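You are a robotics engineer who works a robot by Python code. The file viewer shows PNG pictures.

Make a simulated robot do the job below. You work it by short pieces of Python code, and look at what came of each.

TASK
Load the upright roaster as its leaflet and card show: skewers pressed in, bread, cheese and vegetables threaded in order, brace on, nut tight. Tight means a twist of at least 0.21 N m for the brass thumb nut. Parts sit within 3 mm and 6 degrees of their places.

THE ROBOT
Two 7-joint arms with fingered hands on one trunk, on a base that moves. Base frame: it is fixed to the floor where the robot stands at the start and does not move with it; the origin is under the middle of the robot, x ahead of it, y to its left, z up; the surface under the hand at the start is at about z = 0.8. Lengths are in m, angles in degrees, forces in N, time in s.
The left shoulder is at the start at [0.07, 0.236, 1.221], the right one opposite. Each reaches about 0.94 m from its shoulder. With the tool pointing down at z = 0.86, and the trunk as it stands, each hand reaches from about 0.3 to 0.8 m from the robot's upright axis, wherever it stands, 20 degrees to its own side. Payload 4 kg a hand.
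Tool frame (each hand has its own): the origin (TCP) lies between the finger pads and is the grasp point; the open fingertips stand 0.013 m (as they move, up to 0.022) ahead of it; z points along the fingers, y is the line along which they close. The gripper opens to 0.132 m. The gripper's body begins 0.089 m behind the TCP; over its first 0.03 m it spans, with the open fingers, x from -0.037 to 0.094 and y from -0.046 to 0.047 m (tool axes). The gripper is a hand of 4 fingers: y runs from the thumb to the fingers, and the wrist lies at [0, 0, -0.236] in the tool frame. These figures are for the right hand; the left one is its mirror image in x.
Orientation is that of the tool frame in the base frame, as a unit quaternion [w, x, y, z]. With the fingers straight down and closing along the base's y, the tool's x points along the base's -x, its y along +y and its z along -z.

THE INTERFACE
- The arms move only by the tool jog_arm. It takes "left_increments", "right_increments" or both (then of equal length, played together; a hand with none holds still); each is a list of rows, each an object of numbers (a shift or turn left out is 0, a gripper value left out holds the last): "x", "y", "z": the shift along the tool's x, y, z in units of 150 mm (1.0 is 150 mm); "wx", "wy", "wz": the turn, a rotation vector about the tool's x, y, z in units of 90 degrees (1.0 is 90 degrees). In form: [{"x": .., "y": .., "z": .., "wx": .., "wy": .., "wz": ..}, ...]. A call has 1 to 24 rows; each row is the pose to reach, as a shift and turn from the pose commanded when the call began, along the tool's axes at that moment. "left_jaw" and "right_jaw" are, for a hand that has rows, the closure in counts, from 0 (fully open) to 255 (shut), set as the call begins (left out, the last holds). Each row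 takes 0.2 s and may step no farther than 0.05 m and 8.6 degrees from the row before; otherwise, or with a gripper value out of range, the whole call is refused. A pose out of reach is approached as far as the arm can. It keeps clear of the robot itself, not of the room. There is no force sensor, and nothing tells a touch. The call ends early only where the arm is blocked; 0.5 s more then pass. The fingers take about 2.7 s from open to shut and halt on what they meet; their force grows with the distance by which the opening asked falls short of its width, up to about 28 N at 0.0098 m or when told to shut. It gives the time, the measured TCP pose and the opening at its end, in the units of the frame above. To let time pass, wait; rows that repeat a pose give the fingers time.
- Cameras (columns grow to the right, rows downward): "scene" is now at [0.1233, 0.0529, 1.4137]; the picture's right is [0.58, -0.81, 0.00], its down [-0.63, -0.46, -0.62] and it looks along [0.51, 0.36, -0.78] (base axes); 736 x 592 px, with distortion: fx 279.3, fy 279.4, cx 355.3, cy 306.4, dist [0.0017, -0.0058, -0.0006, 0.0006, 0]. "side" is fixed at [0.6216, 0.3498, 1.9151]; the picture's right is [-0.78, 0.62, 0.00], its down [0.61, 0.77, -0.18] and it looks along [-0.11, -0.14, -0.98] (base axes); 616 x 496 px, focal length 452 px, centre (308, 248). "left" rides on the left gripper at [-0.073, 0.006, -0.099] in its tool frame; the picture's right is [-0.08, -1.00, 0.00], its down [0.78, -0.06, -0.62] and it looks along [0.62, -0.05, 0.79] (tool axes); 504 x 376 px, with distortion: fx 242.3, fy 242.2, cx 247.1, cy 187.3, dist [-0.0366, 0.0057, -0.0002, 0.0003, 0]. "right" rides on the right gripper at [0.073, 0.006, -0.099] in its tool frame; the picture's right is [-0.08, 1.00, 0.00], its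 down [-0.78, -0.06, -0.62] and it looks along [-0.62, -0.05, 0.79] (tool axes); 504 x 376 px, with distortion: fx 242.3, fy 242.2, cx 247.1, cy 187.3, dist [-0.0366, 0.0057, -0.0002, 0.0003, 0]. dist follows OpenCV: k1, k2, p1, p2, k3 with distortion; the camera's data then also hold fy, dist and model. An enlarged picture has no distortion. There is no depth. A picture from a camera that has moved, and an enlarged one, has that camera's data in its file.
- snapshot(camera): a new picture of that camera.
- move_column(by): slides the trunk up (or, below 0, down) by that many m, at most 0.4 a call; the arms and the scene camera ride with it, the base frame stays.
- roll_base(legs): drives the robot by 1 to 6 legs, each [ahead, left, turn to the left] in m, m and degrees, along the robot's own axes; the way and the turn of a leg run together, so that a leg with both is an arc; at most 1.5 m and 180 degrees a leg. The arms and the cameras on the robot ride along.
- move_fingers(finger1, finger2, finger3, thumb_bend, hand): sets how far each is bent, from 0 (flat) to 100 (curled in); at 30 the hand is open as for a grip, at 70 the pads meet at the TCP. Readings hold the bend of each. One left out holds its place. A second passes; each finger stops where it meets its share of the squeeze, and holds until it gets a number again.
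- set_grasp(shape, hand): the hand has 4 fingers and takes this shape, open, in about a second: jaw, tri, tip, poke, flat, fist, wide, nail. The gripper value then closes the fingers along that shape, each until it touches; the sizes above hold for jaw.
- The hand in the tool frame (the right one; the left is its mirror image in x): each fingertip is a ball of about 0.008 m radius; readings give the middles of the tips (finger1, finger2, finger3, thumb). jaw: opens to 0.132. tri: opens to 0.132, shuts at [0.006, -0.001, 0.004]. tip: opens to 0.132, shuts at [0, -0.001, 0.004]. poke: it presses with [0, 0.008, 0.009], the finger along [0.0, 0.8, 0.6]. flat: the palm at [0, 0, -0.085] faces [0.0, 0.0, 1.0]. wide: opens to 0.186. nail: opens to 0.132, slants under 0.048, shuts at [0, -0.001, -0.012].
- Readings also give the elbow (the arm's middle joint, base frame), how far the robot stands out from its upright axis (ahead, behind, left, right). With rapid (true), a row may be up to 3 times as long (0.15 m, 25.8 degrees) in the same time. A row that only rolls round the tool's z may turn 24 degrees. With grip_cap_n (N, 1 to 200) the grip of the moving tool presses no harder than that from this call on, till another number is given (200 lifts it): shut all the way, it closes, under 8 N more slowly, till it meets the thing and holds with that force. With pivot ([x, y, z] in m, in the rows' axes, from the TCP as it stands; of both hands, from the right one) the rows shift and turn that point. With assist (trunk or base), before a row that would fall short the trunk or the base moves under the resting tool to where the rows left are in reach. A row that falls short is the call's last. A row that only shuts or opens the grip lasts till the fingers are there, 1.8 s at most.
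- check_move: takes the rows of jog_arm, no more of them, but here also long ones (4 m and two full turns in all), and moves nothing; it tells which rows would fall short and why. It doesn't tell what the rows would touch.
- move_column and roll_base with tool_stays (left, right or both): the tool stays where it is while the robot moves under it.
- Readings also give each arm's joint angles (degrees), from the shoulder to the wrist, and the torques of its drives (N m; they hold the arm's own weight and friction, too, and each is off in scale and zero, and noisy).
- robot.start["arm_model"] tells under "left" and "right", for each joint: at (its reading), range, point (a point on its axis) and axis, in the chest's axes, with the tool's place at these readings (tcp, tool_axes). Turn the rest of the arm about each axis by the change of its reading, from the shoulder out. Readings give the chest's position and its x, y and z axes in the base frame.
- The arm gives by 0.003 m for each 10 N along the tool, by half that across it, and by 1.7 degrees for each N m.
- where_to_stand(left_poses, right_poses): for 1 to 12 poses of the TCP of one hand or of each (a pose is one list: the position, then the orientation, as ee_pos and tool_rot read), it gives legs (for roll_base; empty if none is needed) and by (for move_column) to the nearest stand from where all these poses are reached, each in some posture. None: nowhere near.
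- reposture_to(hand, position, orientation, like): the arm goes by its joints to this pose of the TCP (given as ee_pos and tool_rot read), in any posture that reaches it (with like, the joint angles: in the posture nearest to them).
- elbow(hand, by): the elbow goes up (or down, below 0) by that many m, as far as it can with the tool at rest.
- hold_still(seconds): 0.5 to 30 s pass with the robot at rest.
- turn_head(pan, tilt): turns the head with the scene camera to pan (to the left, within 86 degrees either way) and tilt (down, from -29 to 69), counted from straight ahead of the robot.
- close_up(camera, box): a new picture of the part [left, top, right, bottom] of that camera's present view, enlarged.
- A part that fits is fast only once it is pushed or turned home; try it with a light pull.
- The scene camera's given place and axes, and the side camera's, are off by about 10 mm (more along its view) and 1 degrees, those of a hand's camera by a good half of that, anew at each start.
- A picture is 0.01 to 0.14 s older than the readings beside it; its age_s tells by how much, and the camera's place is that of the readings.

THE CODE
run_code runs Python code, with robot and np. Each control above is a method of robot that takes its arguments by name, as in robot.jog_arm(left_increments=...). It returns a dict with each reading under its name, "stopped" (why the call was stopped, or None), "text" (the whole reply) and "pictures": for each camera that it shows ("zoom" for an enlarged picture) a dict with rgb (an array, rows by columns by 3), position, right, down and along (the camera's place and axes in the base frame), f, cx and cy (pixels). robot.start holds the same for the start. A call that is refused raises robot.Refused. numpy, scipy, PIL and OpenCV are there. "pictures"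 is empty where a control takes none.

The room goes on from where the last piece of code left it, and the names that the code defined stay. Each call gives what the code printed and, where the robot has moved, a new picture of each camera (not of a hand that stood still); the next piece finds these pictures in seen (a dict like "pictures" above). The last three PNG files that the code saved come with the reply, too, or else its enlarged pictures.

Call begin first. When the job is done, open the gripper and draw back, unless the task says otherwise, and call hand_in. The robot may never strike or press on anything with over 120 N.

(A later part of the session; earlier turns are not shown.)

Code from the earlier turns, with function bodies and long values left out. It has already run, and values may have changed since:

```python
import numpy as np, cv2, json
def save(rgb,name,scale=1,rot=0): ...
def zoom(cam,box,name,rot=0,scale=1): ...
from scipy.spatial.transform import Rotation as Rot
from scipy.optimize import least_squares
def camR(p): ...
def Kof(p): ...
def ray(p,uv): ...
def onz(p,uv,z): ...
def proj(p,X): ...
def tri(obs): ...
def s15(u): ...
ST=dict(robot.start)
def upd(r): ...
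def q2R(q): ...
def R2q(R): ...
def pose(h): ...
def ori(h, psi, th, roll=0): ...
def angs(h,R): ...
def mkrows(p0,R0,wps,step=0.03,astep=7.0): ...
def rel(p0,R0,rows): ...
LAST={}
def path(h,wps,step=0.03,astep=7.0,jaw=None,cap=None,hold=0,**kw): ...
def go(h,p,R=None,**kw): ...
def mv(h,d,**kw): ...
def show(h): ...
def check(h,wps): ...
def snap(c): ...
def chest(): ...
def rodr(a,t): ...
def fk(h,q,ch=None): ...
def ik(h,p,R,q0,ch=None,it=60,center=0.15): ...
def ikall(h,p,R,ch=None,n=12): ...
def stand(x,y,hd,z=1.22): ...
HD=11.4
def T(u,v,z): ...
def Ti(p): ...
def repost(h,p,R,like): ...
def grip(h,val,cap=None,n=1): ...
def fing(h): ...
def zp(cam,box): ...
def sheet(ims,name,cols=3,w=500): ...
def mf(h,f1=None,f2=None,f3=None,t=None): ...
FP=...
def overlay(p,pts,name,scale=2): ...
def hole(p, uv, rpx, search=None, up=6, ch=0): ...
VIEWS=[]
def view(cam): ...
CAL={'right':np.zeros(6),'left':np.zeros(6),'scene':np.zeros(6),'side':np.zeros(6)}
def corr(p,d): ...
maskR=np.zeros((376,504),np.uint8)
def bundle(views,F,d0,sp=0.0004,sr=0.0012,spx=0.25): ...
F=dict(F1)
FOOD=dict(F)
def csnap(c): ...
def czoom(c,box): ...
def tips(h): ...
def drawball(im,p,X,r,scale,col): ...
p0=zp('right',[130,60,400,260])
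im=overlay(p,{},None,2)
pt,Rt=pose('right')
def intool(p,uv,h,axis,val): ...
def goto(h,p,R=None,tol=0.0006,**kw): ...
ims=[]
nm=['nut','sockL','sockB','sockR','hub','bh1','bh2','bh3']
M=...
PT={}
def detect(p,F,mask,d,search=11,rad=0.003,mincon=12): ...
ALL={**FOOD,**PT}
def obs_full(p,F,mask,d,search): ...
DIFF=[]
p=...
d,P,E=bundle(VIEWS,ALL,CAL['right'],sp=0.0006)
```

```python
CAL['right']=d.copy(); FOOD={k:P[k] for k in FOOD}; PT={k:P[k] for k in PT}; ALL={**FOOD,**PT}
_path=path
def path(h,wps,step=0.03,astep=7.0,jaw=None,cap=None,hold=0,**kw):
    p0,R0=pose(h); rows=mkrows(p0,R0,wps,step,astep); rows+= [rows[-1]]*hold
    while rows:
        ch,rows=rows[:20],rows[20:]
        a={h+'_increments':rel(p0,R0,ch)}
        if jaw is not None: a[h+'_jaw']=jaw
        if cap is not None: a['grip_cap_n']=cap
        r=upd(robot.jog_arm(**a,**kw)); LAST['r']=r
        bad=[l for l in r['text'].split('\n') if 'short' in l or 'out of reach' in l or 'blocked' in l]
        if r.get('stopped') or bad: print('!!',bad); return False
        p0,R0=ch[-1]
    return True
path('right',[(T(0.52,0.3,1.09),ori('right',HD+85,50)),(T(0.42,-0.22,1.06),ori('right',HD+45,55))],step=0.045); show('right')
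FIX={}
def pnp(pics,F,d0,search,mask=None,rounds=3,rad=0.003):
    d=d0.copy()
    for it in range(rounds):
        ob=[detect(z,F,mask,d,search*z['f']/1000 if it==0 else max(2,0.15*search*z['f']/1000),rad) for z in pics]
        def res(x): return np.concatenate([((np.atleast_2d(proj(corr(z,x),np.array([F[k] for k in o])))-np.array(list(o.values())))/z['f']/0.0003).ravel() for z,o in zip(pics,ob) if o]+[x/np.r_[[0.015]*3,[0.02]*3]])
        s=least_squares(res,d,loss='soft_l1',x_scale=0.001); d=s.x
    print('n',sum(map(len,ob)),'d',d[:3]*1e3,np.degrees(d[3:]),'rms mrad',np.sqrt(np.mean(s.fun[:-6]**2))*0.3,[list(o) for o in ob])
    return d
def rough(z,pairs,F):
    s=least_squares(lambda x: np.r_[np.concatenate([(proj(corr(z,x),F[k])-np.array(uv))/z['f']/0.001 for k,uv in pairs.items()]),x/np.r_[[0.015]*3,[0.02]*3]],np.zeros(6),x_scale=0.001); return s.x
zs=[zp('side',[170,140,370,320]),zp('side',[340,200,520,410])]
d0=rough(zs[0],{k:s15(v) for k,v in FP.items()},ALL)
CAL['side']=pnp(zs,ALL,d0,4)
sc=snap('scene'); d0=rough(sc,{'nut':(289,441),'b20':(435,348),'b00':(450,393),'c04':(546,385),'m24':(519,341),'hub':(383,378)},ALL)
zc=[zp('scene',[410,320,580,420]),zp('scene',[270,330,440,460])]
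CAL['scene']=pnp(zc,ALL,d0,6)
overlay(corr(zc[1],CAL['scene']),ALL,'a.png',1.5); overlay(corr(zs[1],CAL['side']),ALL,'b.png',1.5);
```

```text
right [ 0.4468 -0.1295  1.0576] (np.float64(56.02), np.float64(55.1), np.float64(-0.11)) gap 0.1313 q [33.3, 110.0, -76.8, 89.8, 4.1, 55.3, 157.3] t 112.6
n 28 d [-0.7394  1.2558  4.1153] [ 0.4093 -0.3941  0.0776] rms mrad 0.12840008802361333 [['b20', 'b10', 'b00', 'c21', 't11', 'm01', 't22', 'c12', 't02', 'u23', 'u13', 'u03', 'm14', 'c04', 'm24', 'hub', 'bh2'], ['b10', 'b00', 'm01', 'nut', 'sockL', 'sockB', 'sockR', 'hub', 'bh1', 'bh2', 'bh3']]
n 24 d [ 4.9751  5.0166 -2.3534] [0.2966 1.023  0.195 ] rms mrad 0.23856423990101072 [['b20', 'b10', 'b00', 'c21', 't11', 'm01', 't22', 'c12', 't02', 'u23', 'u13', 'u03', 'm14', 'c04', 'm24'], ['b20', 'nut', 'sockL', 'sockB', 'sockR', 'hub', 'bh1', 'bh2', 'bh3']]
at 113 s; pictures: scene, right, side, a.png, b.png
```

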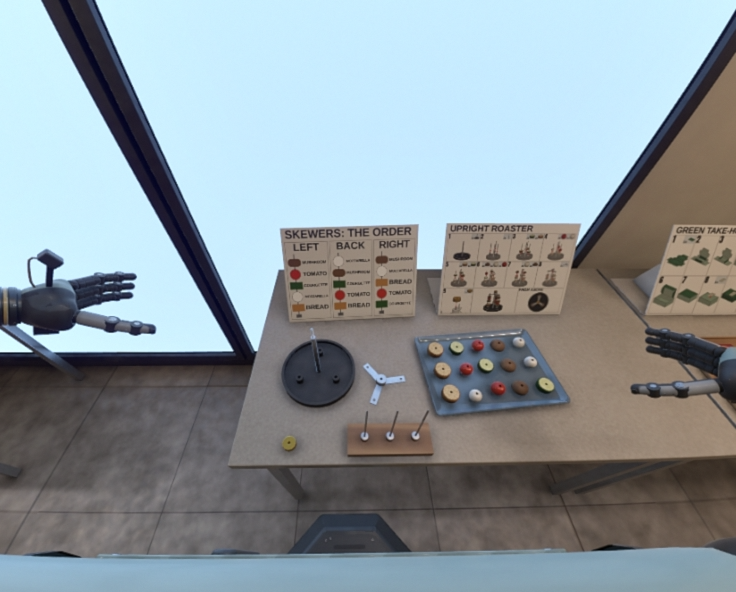

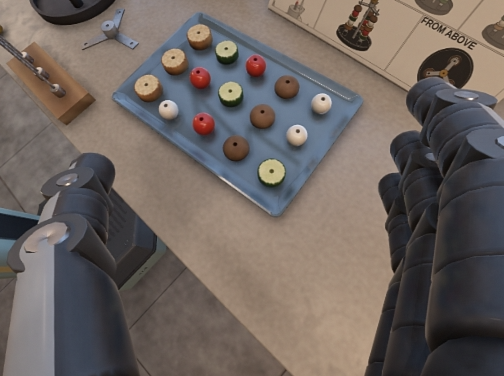

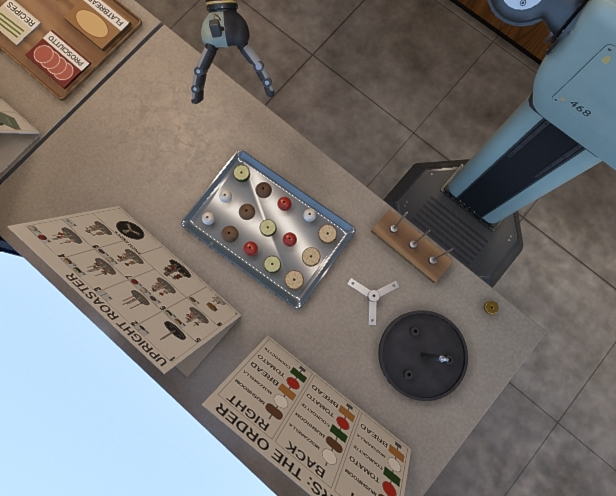

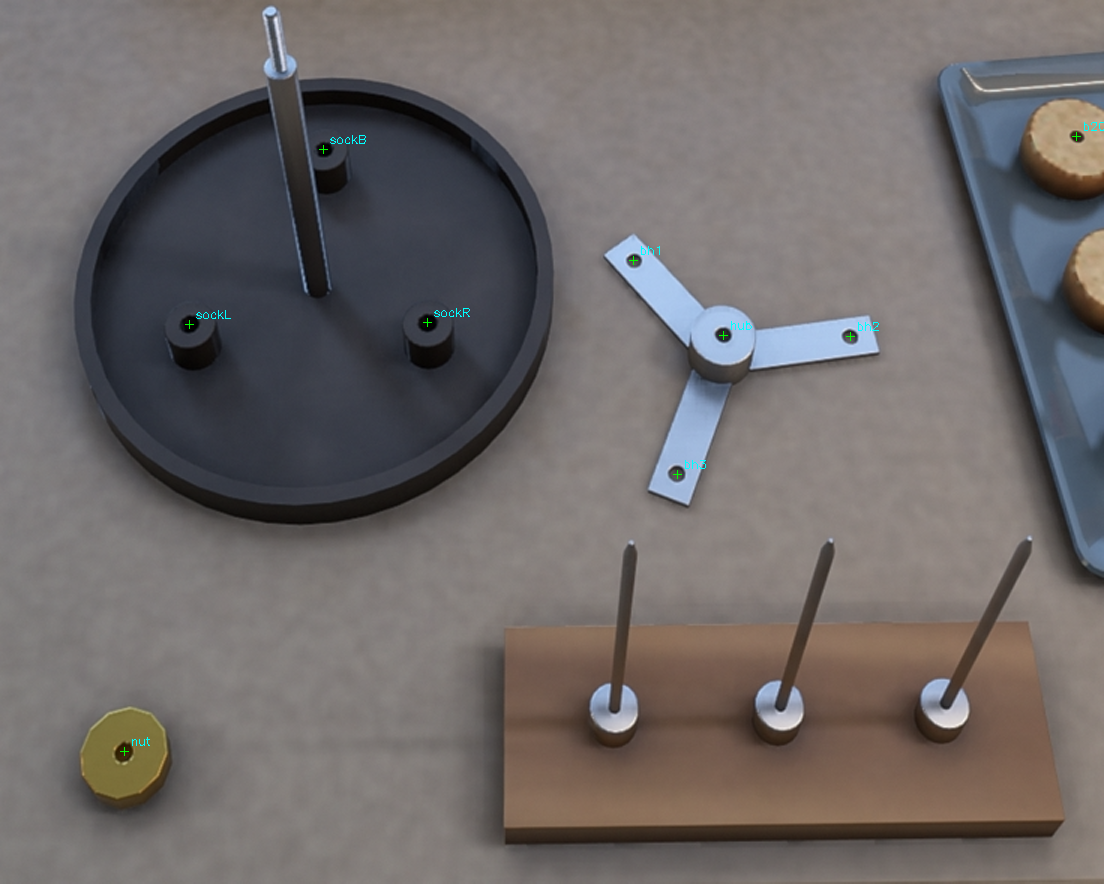

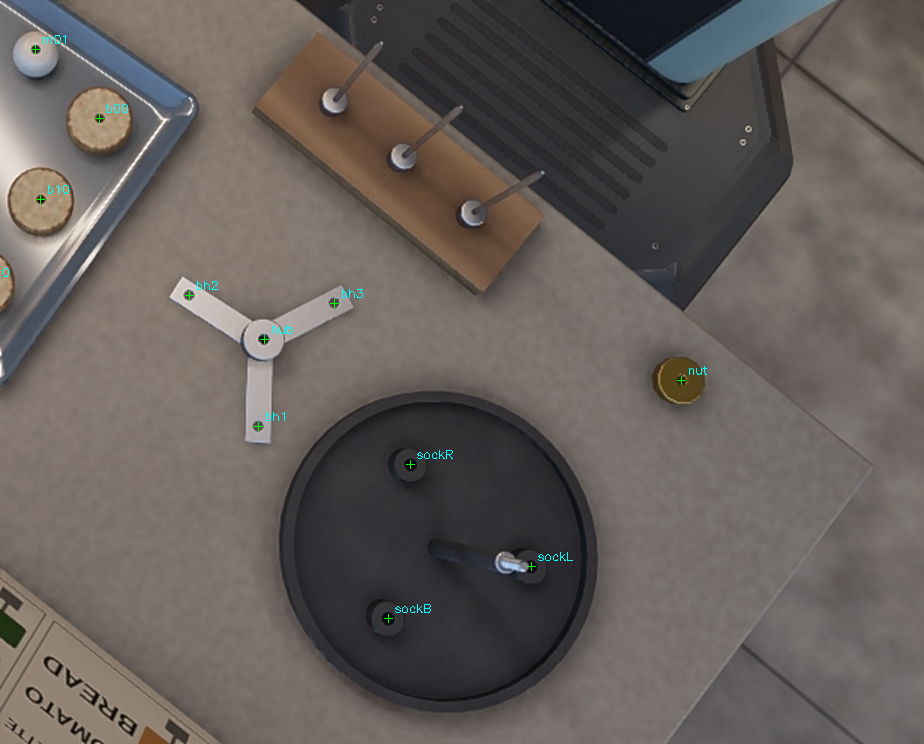

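```python
maskL=maskR[:,::-1].copy()
maskL=np.zeros((376,504),np.uint8)
cv2.fillPoly(maskL,[np.array([(0,215),(55,125),(100,105),(128,120),(148,200),(148,280),(178,376),(0,376)]),np.array([(504,376),(480,260),(455,195),(410,168),(378,185),(378,290),(360,376)])],1)
LV=[]
for (u,v,z,a,t) in [(0.50,0.68,0.97,-80,70),(0.50,0.60,1.07,-80,45),(0.53,0.50,1.08,-100,40),(0.48,0.38,1.08,-75,55),(0.44,0.62,1.07,-45,55),(0.42,0.62,0.94,-40,65),(0.55,0.68,0.93,-100,85),(0.50,0.66,0.93,-75,90)]:
    ok=go('left',T(u,v,z),ori('left',HD+a,t),step=0.04); upd(robot.hold_still(seconds=0.5)); print(Ti(pose('left')[0]),angs('left',pose('left')[1]),ST['left_joint angles'])
    p=dict(snap('left')); p['zoom']=zp('left',[110,0,400,216]); p['tool']=pose('left'); LV.append(p)
sheet([overlay(p,ALL,None,1) for p in LV],'a.png')
```

```text
[0.5    0.679  0.9706] (np.float64(-68.63), np.float64(69.89), np.float64(0.02)) [22.1, 65.2, -32.8, 79.7, -63.6, 47.9, 103.4]
[0.503  0.6036 1.07  ] (np.float64(-68.5), np.float64(44.85), np.float64(0.05)) [39.3, 67.1, -30.3, 109.9, -74.3, 19.0, 137.7]
[0.527  0.4997 1.0783] (np.float64(-88.68), np.float64(40.13), np.float64(-0.3)) [70.0, 49.3, -59.9, 97.9, -81.3, 20.9, 129.5]
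[0.4815 0.3782 1.0775] (np.float64(-63.44), np.float64(54.85), np.float64(0.14)) [50.6, 52.3, -54.6, 125.9, -50.9, -5.1, 163.0]
[0.4396 0.6228 1.0693] (np.float64(-33.59), np.float64(54.95), np.float64(-0.17)) [26.1, 106.9, -58.7, 141.1, -3.6, -0.3, 163.8]
[0.4208 0.6188 0.9413] (np.float64(-28.71), np.float64(64.86), np.float64(0.28)) [13.5, 88.3, -78.1, 127.3, 26.5, 1.3, 140.5]
[0.5509 0.6777 0.9328] (np.float64(-88.7), np.float64(84.9), np.float64(-0.34)) [58.6, 37.8, -107.2, 24.8, -10.8, 108.0, 126.1]
[0.4963 0.6609 0.9294] (np.float64(-63.36), np.float64(90.04), np.float64(0.07)) [19.8, 61.6, -52.8, 72.0, -21.5, 70.9, 120.5]
at 130 s; pictures: scene, left, side, a.png
```

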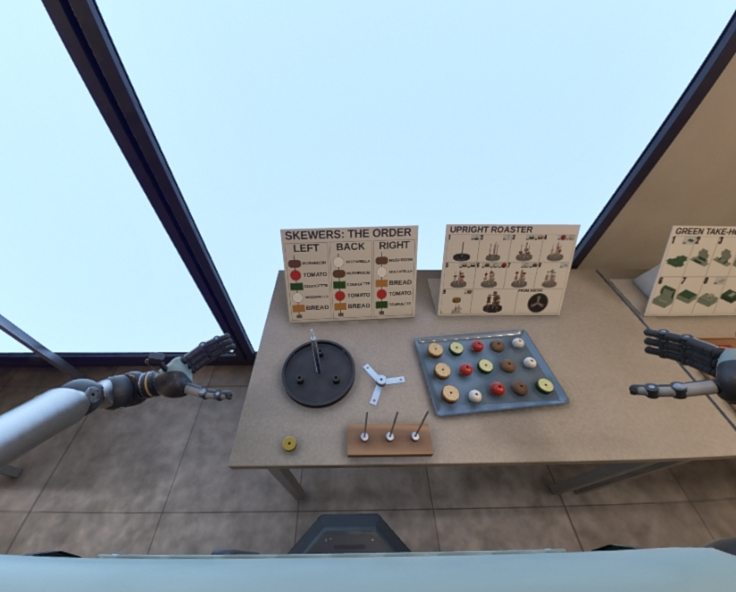

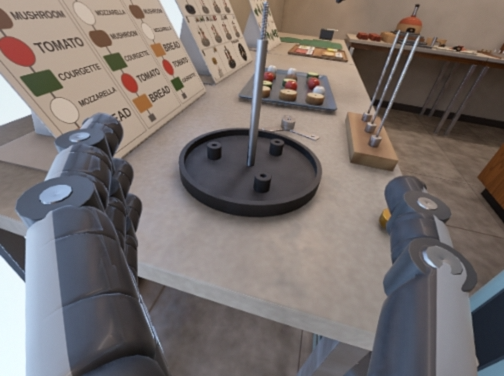

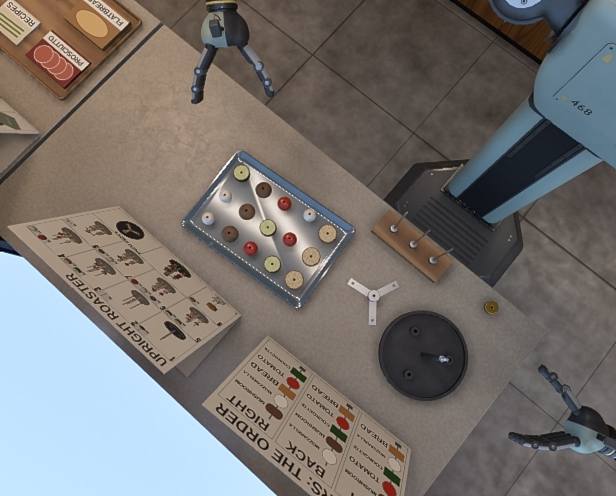

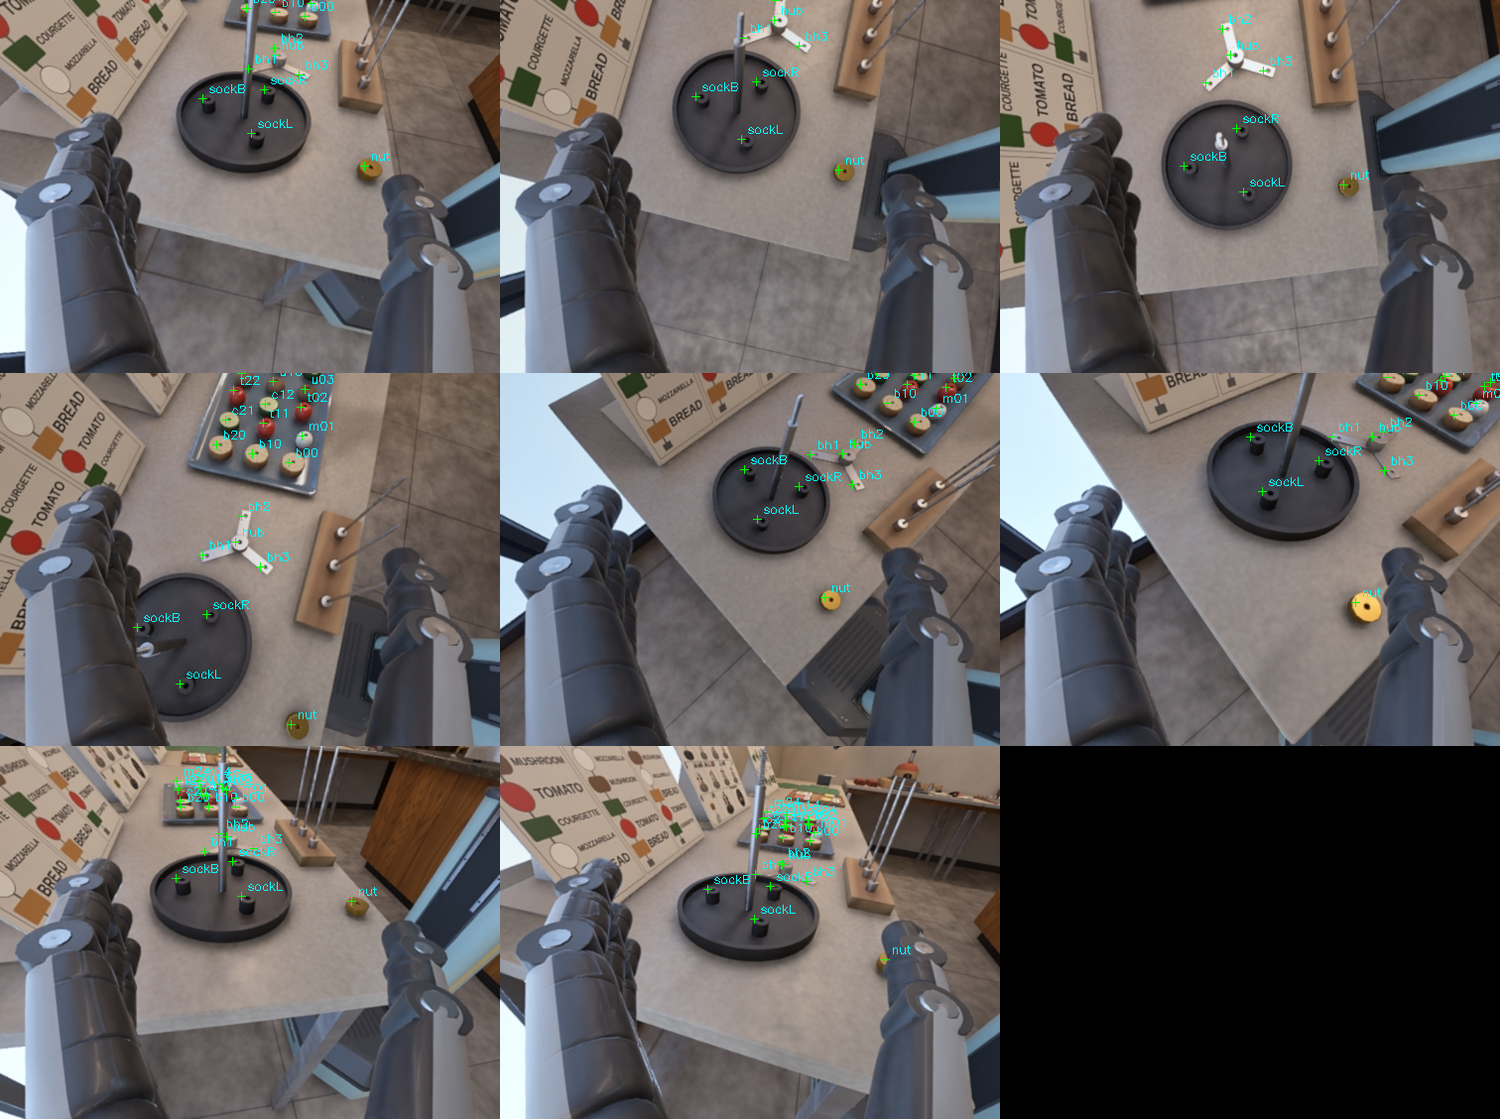

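```python
def fitcam(views,F,d0,sp=0.0008,sr=0.0012,spx=0.2):
    n=len(views)
    def res(x):
        d,E=x[:6],x[6:].reshape(n,6); r=[]
        for p,e in zip(views,E):
            if not p['obs']: continue
            q=corr(corr(p,d),e); kk=list(p['obs'])
            r.append(((np.atleast_2d(proj(q,np.array([F[k] for k in kk])))-np.array([p['obs'][k] for k in kk]))/spx).ravel())
        r.append((E/np.r_[[sp]*3,[sr]*3]).ravel()); r.append(d/np.r_[[0.01]*3,[0.015]*3]); return np.concatenate(r)
    s=least_squares(res,np.r_[d0,np.zeros(6*n)],loss='soft_l1',x_scale=0.001); m=sum(2*len(p['obs']) for p in views)
    print('d',s.x[:3]*1e3,np.degrees(s.x[3:6]),'rms',np.sqrt(np.mean(s.fun[:m]**2))*spx,m//2); return s.x[:6],s.x[6:].reshape(n,6)
d=np.array([-0.008,-0.002,0,0,0,0])
for se in (4,2):
    for p in LV: p['obs']=obs_full(p,ALL,maskL,d,se)
    d,E=fitcam(LV,ALL,d)
print([len(p['obs']) for p in LV]); print(np.c_[E[:,:3]*1e3,np.degrees(E[:,3:])])
CAL['left']=d
za=czoom('left',[330,20,470,180]); save(za['rgb'],'a.png',2.5)
zb=czoom('left',[215,0,315,75]); save(zb['rgb'],'b.png',2)
zc_=czoom('left',[175,105,325,220]); overlay(zc_,ALL,'c.png',2);
```

```text
d [-7.1857 -1.7508  2.7056] [ 0.0597 -0.2969  0.0676] rms 0.5615032424500644 75
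d [-7.4906 -2.3685  2.4127] [-0.0407 -0.2549  0.0831] rms 0.24099306466495427 82
[10, 7, 8, 17, 14, 10, 11, 5]
[[ 0.3072  0.1312  0.0245 -0.0263  0.0562  0.0038]
 [-0.2089  0.0544  0.342  -0.0005 -0.0193 -0.0507]
 [ 0.1003 -0.1514  0.6489  0.0141 -0.0078  0.0439]
 [ 0.8015  1.861  -0.0801  0.0526  0.0195 -0.0049]
 [-0.3283 -0.1994  0.2063  0.0226 -0.0134  0.0066]
 [-1.5821 -1.329  -0.582  -0.0073 -0.0306  0.0912]
 [-0.0722 -0.5926 -0.3201 -0.0254 -0.0011 -0.0752]
 [ 0.3247  0.8137 -0.1846 -0.0223  0.0048 -0.0053]]
at 130 s; pictures: a.png, b.png, c.png
```

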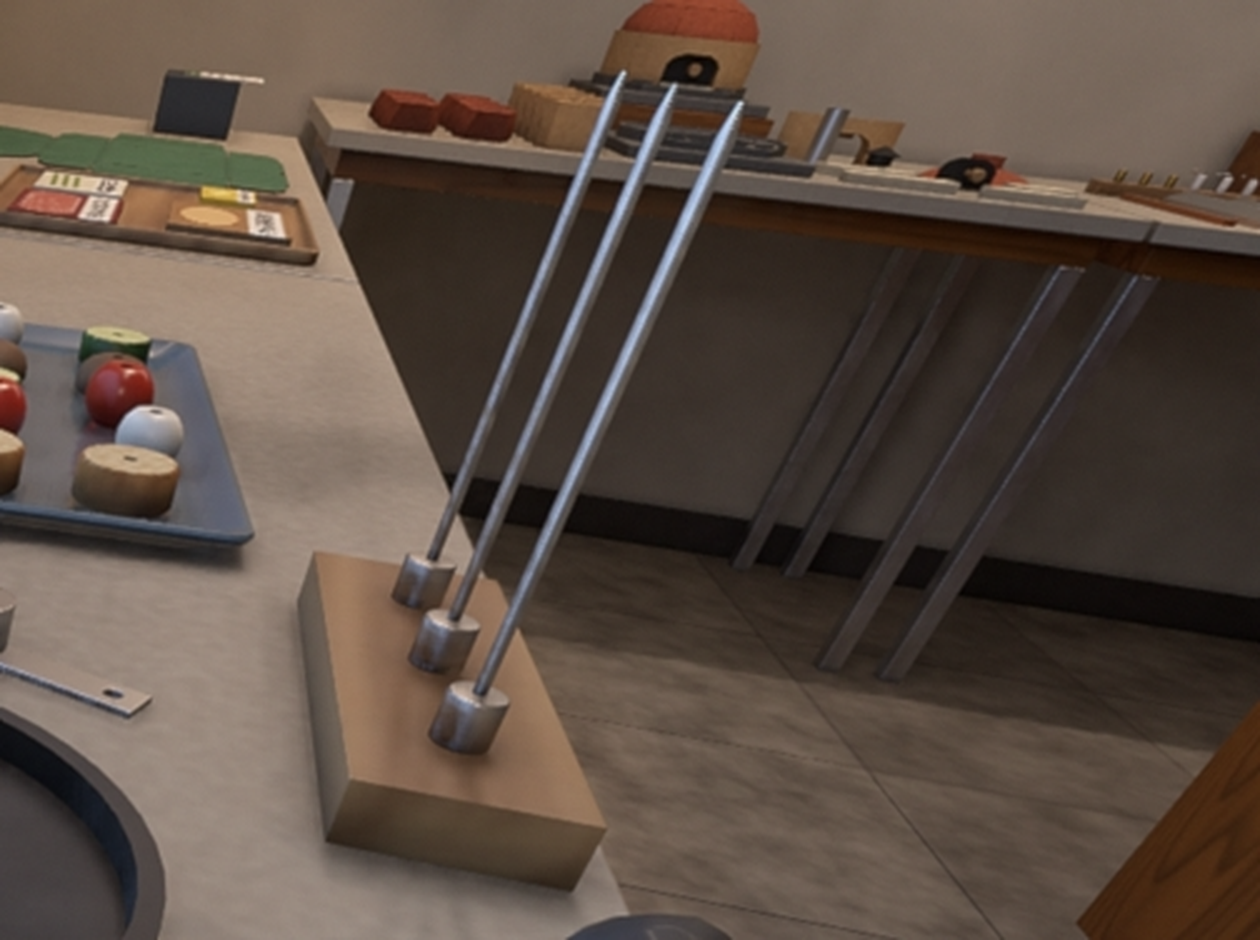

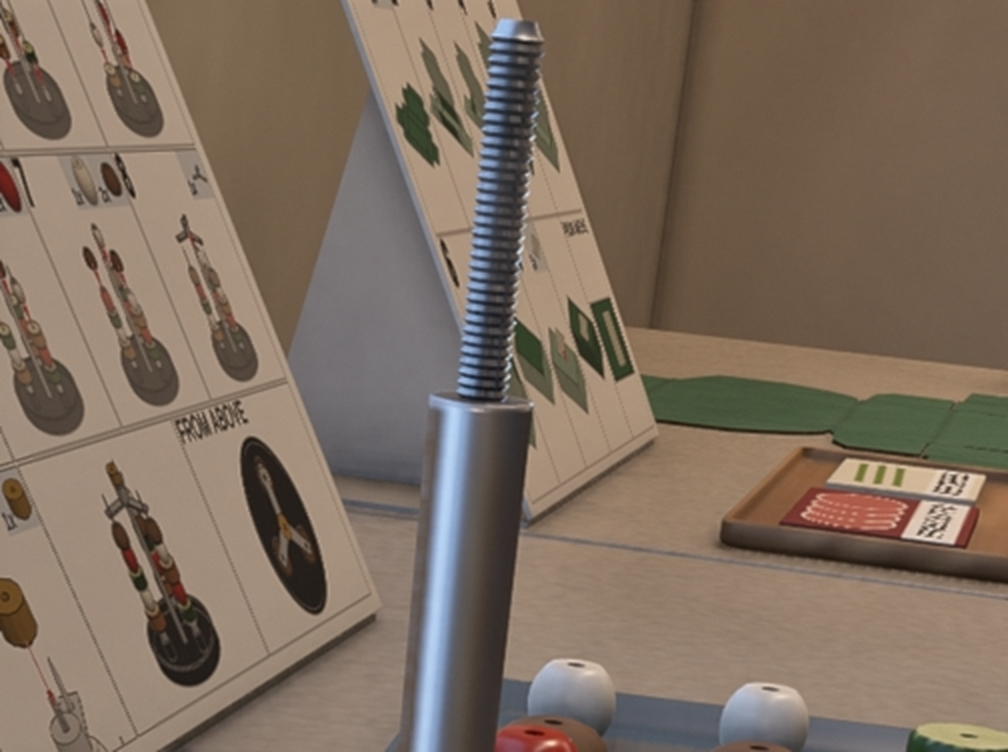

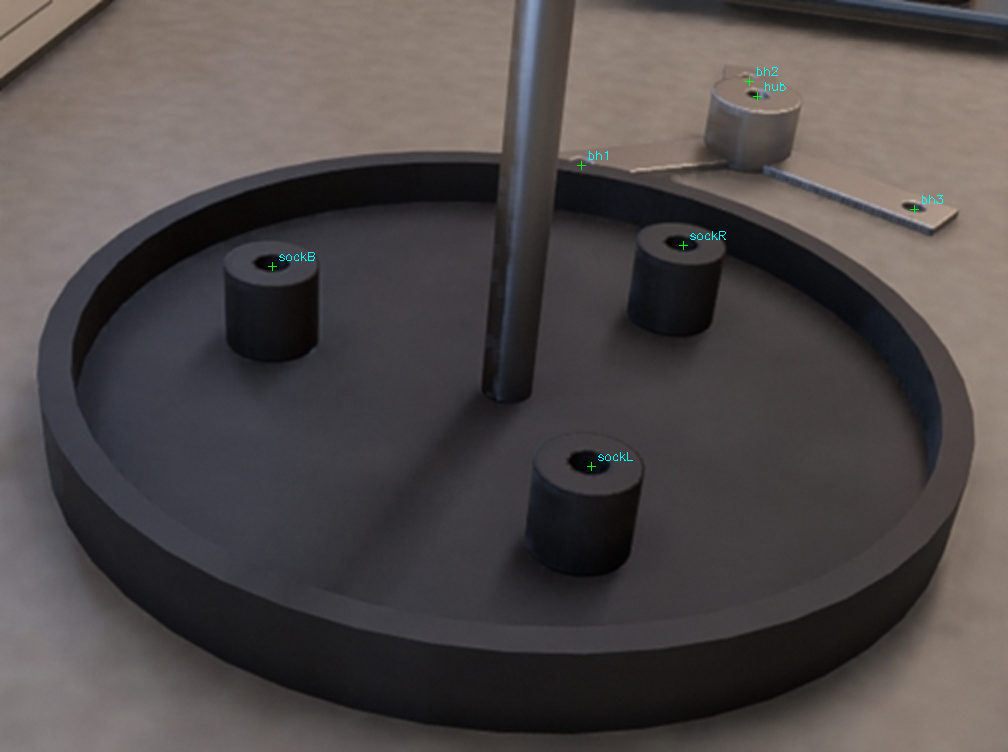

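```python
def sN(u,s): return ((u[0]+.5)/s-.5,(u[1]+.5)/s-.5)
A=corr(zc[1],CAL['scene']); B=corr(zs[1],CAL['side'])
G={}
for k,a,b,c in [('tip1',(631,542),(542,173),(741,102)),('tip2',(831,540),(461,107),(674,85)),('tip3',(1030,538),(381,43),(623,72)),('col1',(614,707),(473,212),(478,694)),('col2',(780,705),(403,156),(451,619)),('col3',(945,703),(334,100),(430,562)),('rackA',(505,629),(482,287),(349,779)),('rackB',(1028,622),(257,105),(313,552))]:
    X,e=tri([(A,sN(a,1.5)),(B,sN(b,1.5)),(za,sN(c,2.5))]); G[k]=X; print(k,Ti(X),np.array(e)*1e3)
for k,a,c in [('stud',(270,10),(519,21)),('shoulder',(281,67),(482,401))]:
    X,e=tri([(A,sN(a,1.5)),(zb,sN(c,2))]); G[k]=X; print(k,Ti(X),np.array(e)*1e3)
CEN=(PT['sockL']+PT['sockB']+PT['sockR'])/3; print('cen',Ti(CEN))
def circ(im,p,C,r,scale,col=(0,255,0),n=(0,0,1)):
    n=np.array(n,float); a=np.cross(n,[0.3,0.9,0.01]); a/=np.linalg.norm(a); b=np.cross(n,a); b/=np.linalg.norm(b)
    t=np.linspace(0,2*np.pi,72); uv=(proj(p,C+r*(np.outer(np.cos(t),a)+np.outer(np.sin(t),b)))+.5)*scale-.5
    cv2.polylines(im,[np.round(uv*8).astype(np.int32)],True,col,1,cv2.LINE_AA,3)
def wid(p,px,X,s): return px/s/p['f']*((X-p['position'])@p['along'])*1e3
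print('collar',wid(A,48,G['col1'],1.5),'shaft',wid(A,15,G['tip1'],1.5),'post',wid(zb,103,G['shoulder'],2),'stud',wid(zb,53,G['stud'],2),'sock',wid(zc_,111,PT['sockL'],2),'sockhole',wid(zc_,42,PT['sockL'],2),'hub',wid(A,65,PT['hub'],1.5),'nut',wid(A,87,PT['nut'],1.5),'arm',wid(A,38,PT['bh1'],1.5))
im=overlay(zc_,{},None,2)
for r,z in [(0.1,0.82),(0.1,0.80),(0.093,0.808)]: circ(im,zc_,np.r_[CEN[:2],z],r,2)
save(im,'a.png')
for k in ['b10','c12','t11','u13','m01']:
    for p in VIEWS[1:2]+VIEWS[8:9]:
        q=corr(p,CAL['right']); X=FOOD[k]; dep=(X-q['position'])@q['along']; hh=hole(p,proj(q,X),0.003*p['f']/dep,2); print(k,'hole dia',round(2*hh['a']*dep/p['f']*1e3,2),round(2*hh['b']*dep/p['f']*1e3,2))
```

```text
tip1 [0.3597 0.3326 0.9879] [0.5988 0.2624 0.5584]
tip2 [0.359  0.2725 0.9879] [0.5213 0.3896 0.7869]
tip3 [0.3584 0.2125 0.9877] [0.533  0.4068 0.7541]
col1 [0.3594 0.332  0.8382] [0.6629 0.2637 0.609 ]
col2 [0.3592 0.2721 0.8382] [0.88   0.1046 0.807 ]
col3 [0.3585 0.2121 0.8372] [0.4969 0.1912 0.48  ]
rackA [0.3932 0.3704 0.8221] [1.294  1.7051 1.545 ]
rackB [0.392  0.1726 0.8218] [0.5669 1.007  1.3231]
stud [0.5479 0.4536 1.0061] [0.0535 0.0535]
shoulder [0.5478 0.4531 0.9719] [0.2882 0.2882]
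cen [0.5477 0.4535 0.8284]
collar 17.314945342192633 shaft 4.495870521550952 post 11.671007329946631 stud 5.519851762959931 sock 21.65870162899667 sockhole 8.195184400160903 hub 27.723694960408917 nut 31.762534792731465 arm 17.10158405432643
b10 hole dia 6.43 6.1
b10 hole dia 6.62 6.39
c12 hole dia 6.35 6.22
c12 hole dia 6.67 6.35
t11 hole dia 6.65 6.12
t11 hole dia 6.58 6.47
u13 hole dia 6.53 6.18
u13 hole dia 6.59 6.18
m01 hole dia 6.3 6.06
m01 hole dia 6.66 6.39
at 130 s; pictures: a.png
```

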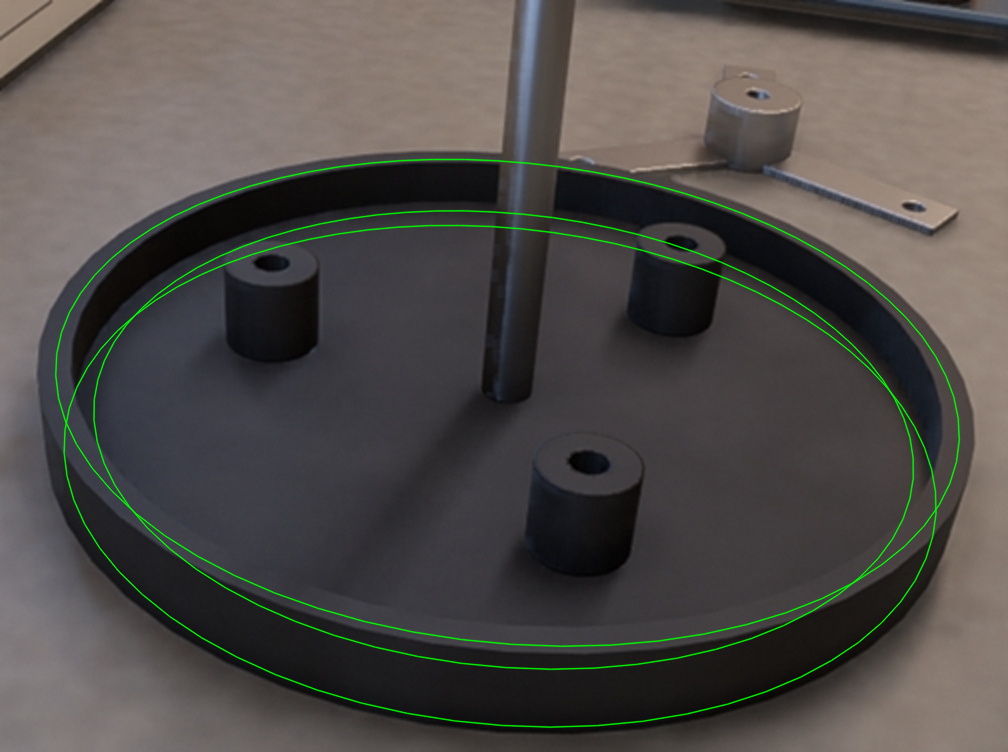

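```python
go('right',T(0.52,0.22,1.10),ori('right',HD+80,70),step=0.045); show('right')
mf('right',0,60,0,60); upd(robot.hold_still(seconds=2.0)); fing('right')
pt,Rt=pose('right'); sc=csnap('scene'); uv=proj(sc,pt-Rt[:,2]*0.1)
z=czoom('scene',[uv[0]-110,uv[1]-85,uv[0]+110,uv[1]+85]); im=overlay(z,{},None,2)
for x in np.arange(-0.08,0.121,0.02):
    u=(proj(z,pt+np.array([[x,0,-0.26],[x,0,0.02]])@Rt.T)+.5)*2-.5; cv2.line(im,tuple(np.round(u[0]).astype(int)),tuple(np.round(u[1]).astype(int)),(0,255,0),1); cv2.putText(im,'%d'%round(x*1e3),tuple(np.round(u[1]).astype(int)),0,0.5,(255,0,0),1)
for zz in np.arange(-0.26,0.021,0.02):
    u=(proj(z,pt+np.array([[-0.08,0,zz],[0.12,0,zz]])@Rt.T)+.5)*2-.5; cv2.line(im,tuple(np.round(u[0]).astype(int)),tuple(np.round(u[1]).astype(int)),(0,255,0),1); cv2.putText(im,'%d'%round(zz*1e3),tuple(np.round(u[1]).astype(int)),0,0.5,(255,0,0),1)
save(im,'a.png'); print(Rt.T@(z['position']-pt))
sd=csnap('side'); uv=proj(sd,pt-Rt[:,2]*0.1)
z=czoom('side',[uv[0]-100,uv[1]-85,uv[0]+100,uv[1]+85]); im=overlay(z,{},None,2)
for x in np.arange(-0.08,0.121,0.02):
    u=(proj(z,pt+np.array([[0,x,-0.26],[0,x,0.02]])@Rt.T)+.5)*2-.5; cv2.line(im,tuple(np.round(u[0]).astype(int)),tuple(np.round(u[1]).astype(int)),(0,255,0),1); cv2.putText(im,'%d'%round(x*1e3),tuple(np.round(u[1]).astype(int)),0,0.5,(255,0,0),1)
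for zz in np.arange(-0.26,0.021,0.02):
    u=(proj(z,pt+np.array([[0,-0.08,zz],[0,0.12,zz]])@Rt.T)+.5)*2-.5; cv2.line(im,tuple(np.round(u[0]).astype(int)),tuple(np.round(u[1]).astype(int)),(0,255,0),1); cv2.putText(im,'%d'%round(zz*1e3),tuple(np.round(u[1]).astype(int)),0,0.5,(255,0,0),1)
save(im,'b.png'); print(Rt.T@(z['position']-pt))
```

```text
right [0.4708 0.3156 1.1013] (np.float64(91.04), np.float64(69.72), np.float64(-0.07)) gap 0.1313 q [41.8, 68.6, -48.5, 109.2, -39.3, 33.2, 143.2] t 133.1
fingers gap 0.1178 [0.0, 60.0, 1.0, 61.0] [[0.0229, 0.1023, -0.013], [-0.0007, 0.0237, 0.006], [-0.0237, 0.1037, -0.0131], [-0.0005, -0.0263, 0.0043]]
[ 0.4271 -0.3989 -0.0717]
[ 0.7691  0.1511 -0.2525]
at 137 s; pictures: scene, right, side, a.png, b.png
```

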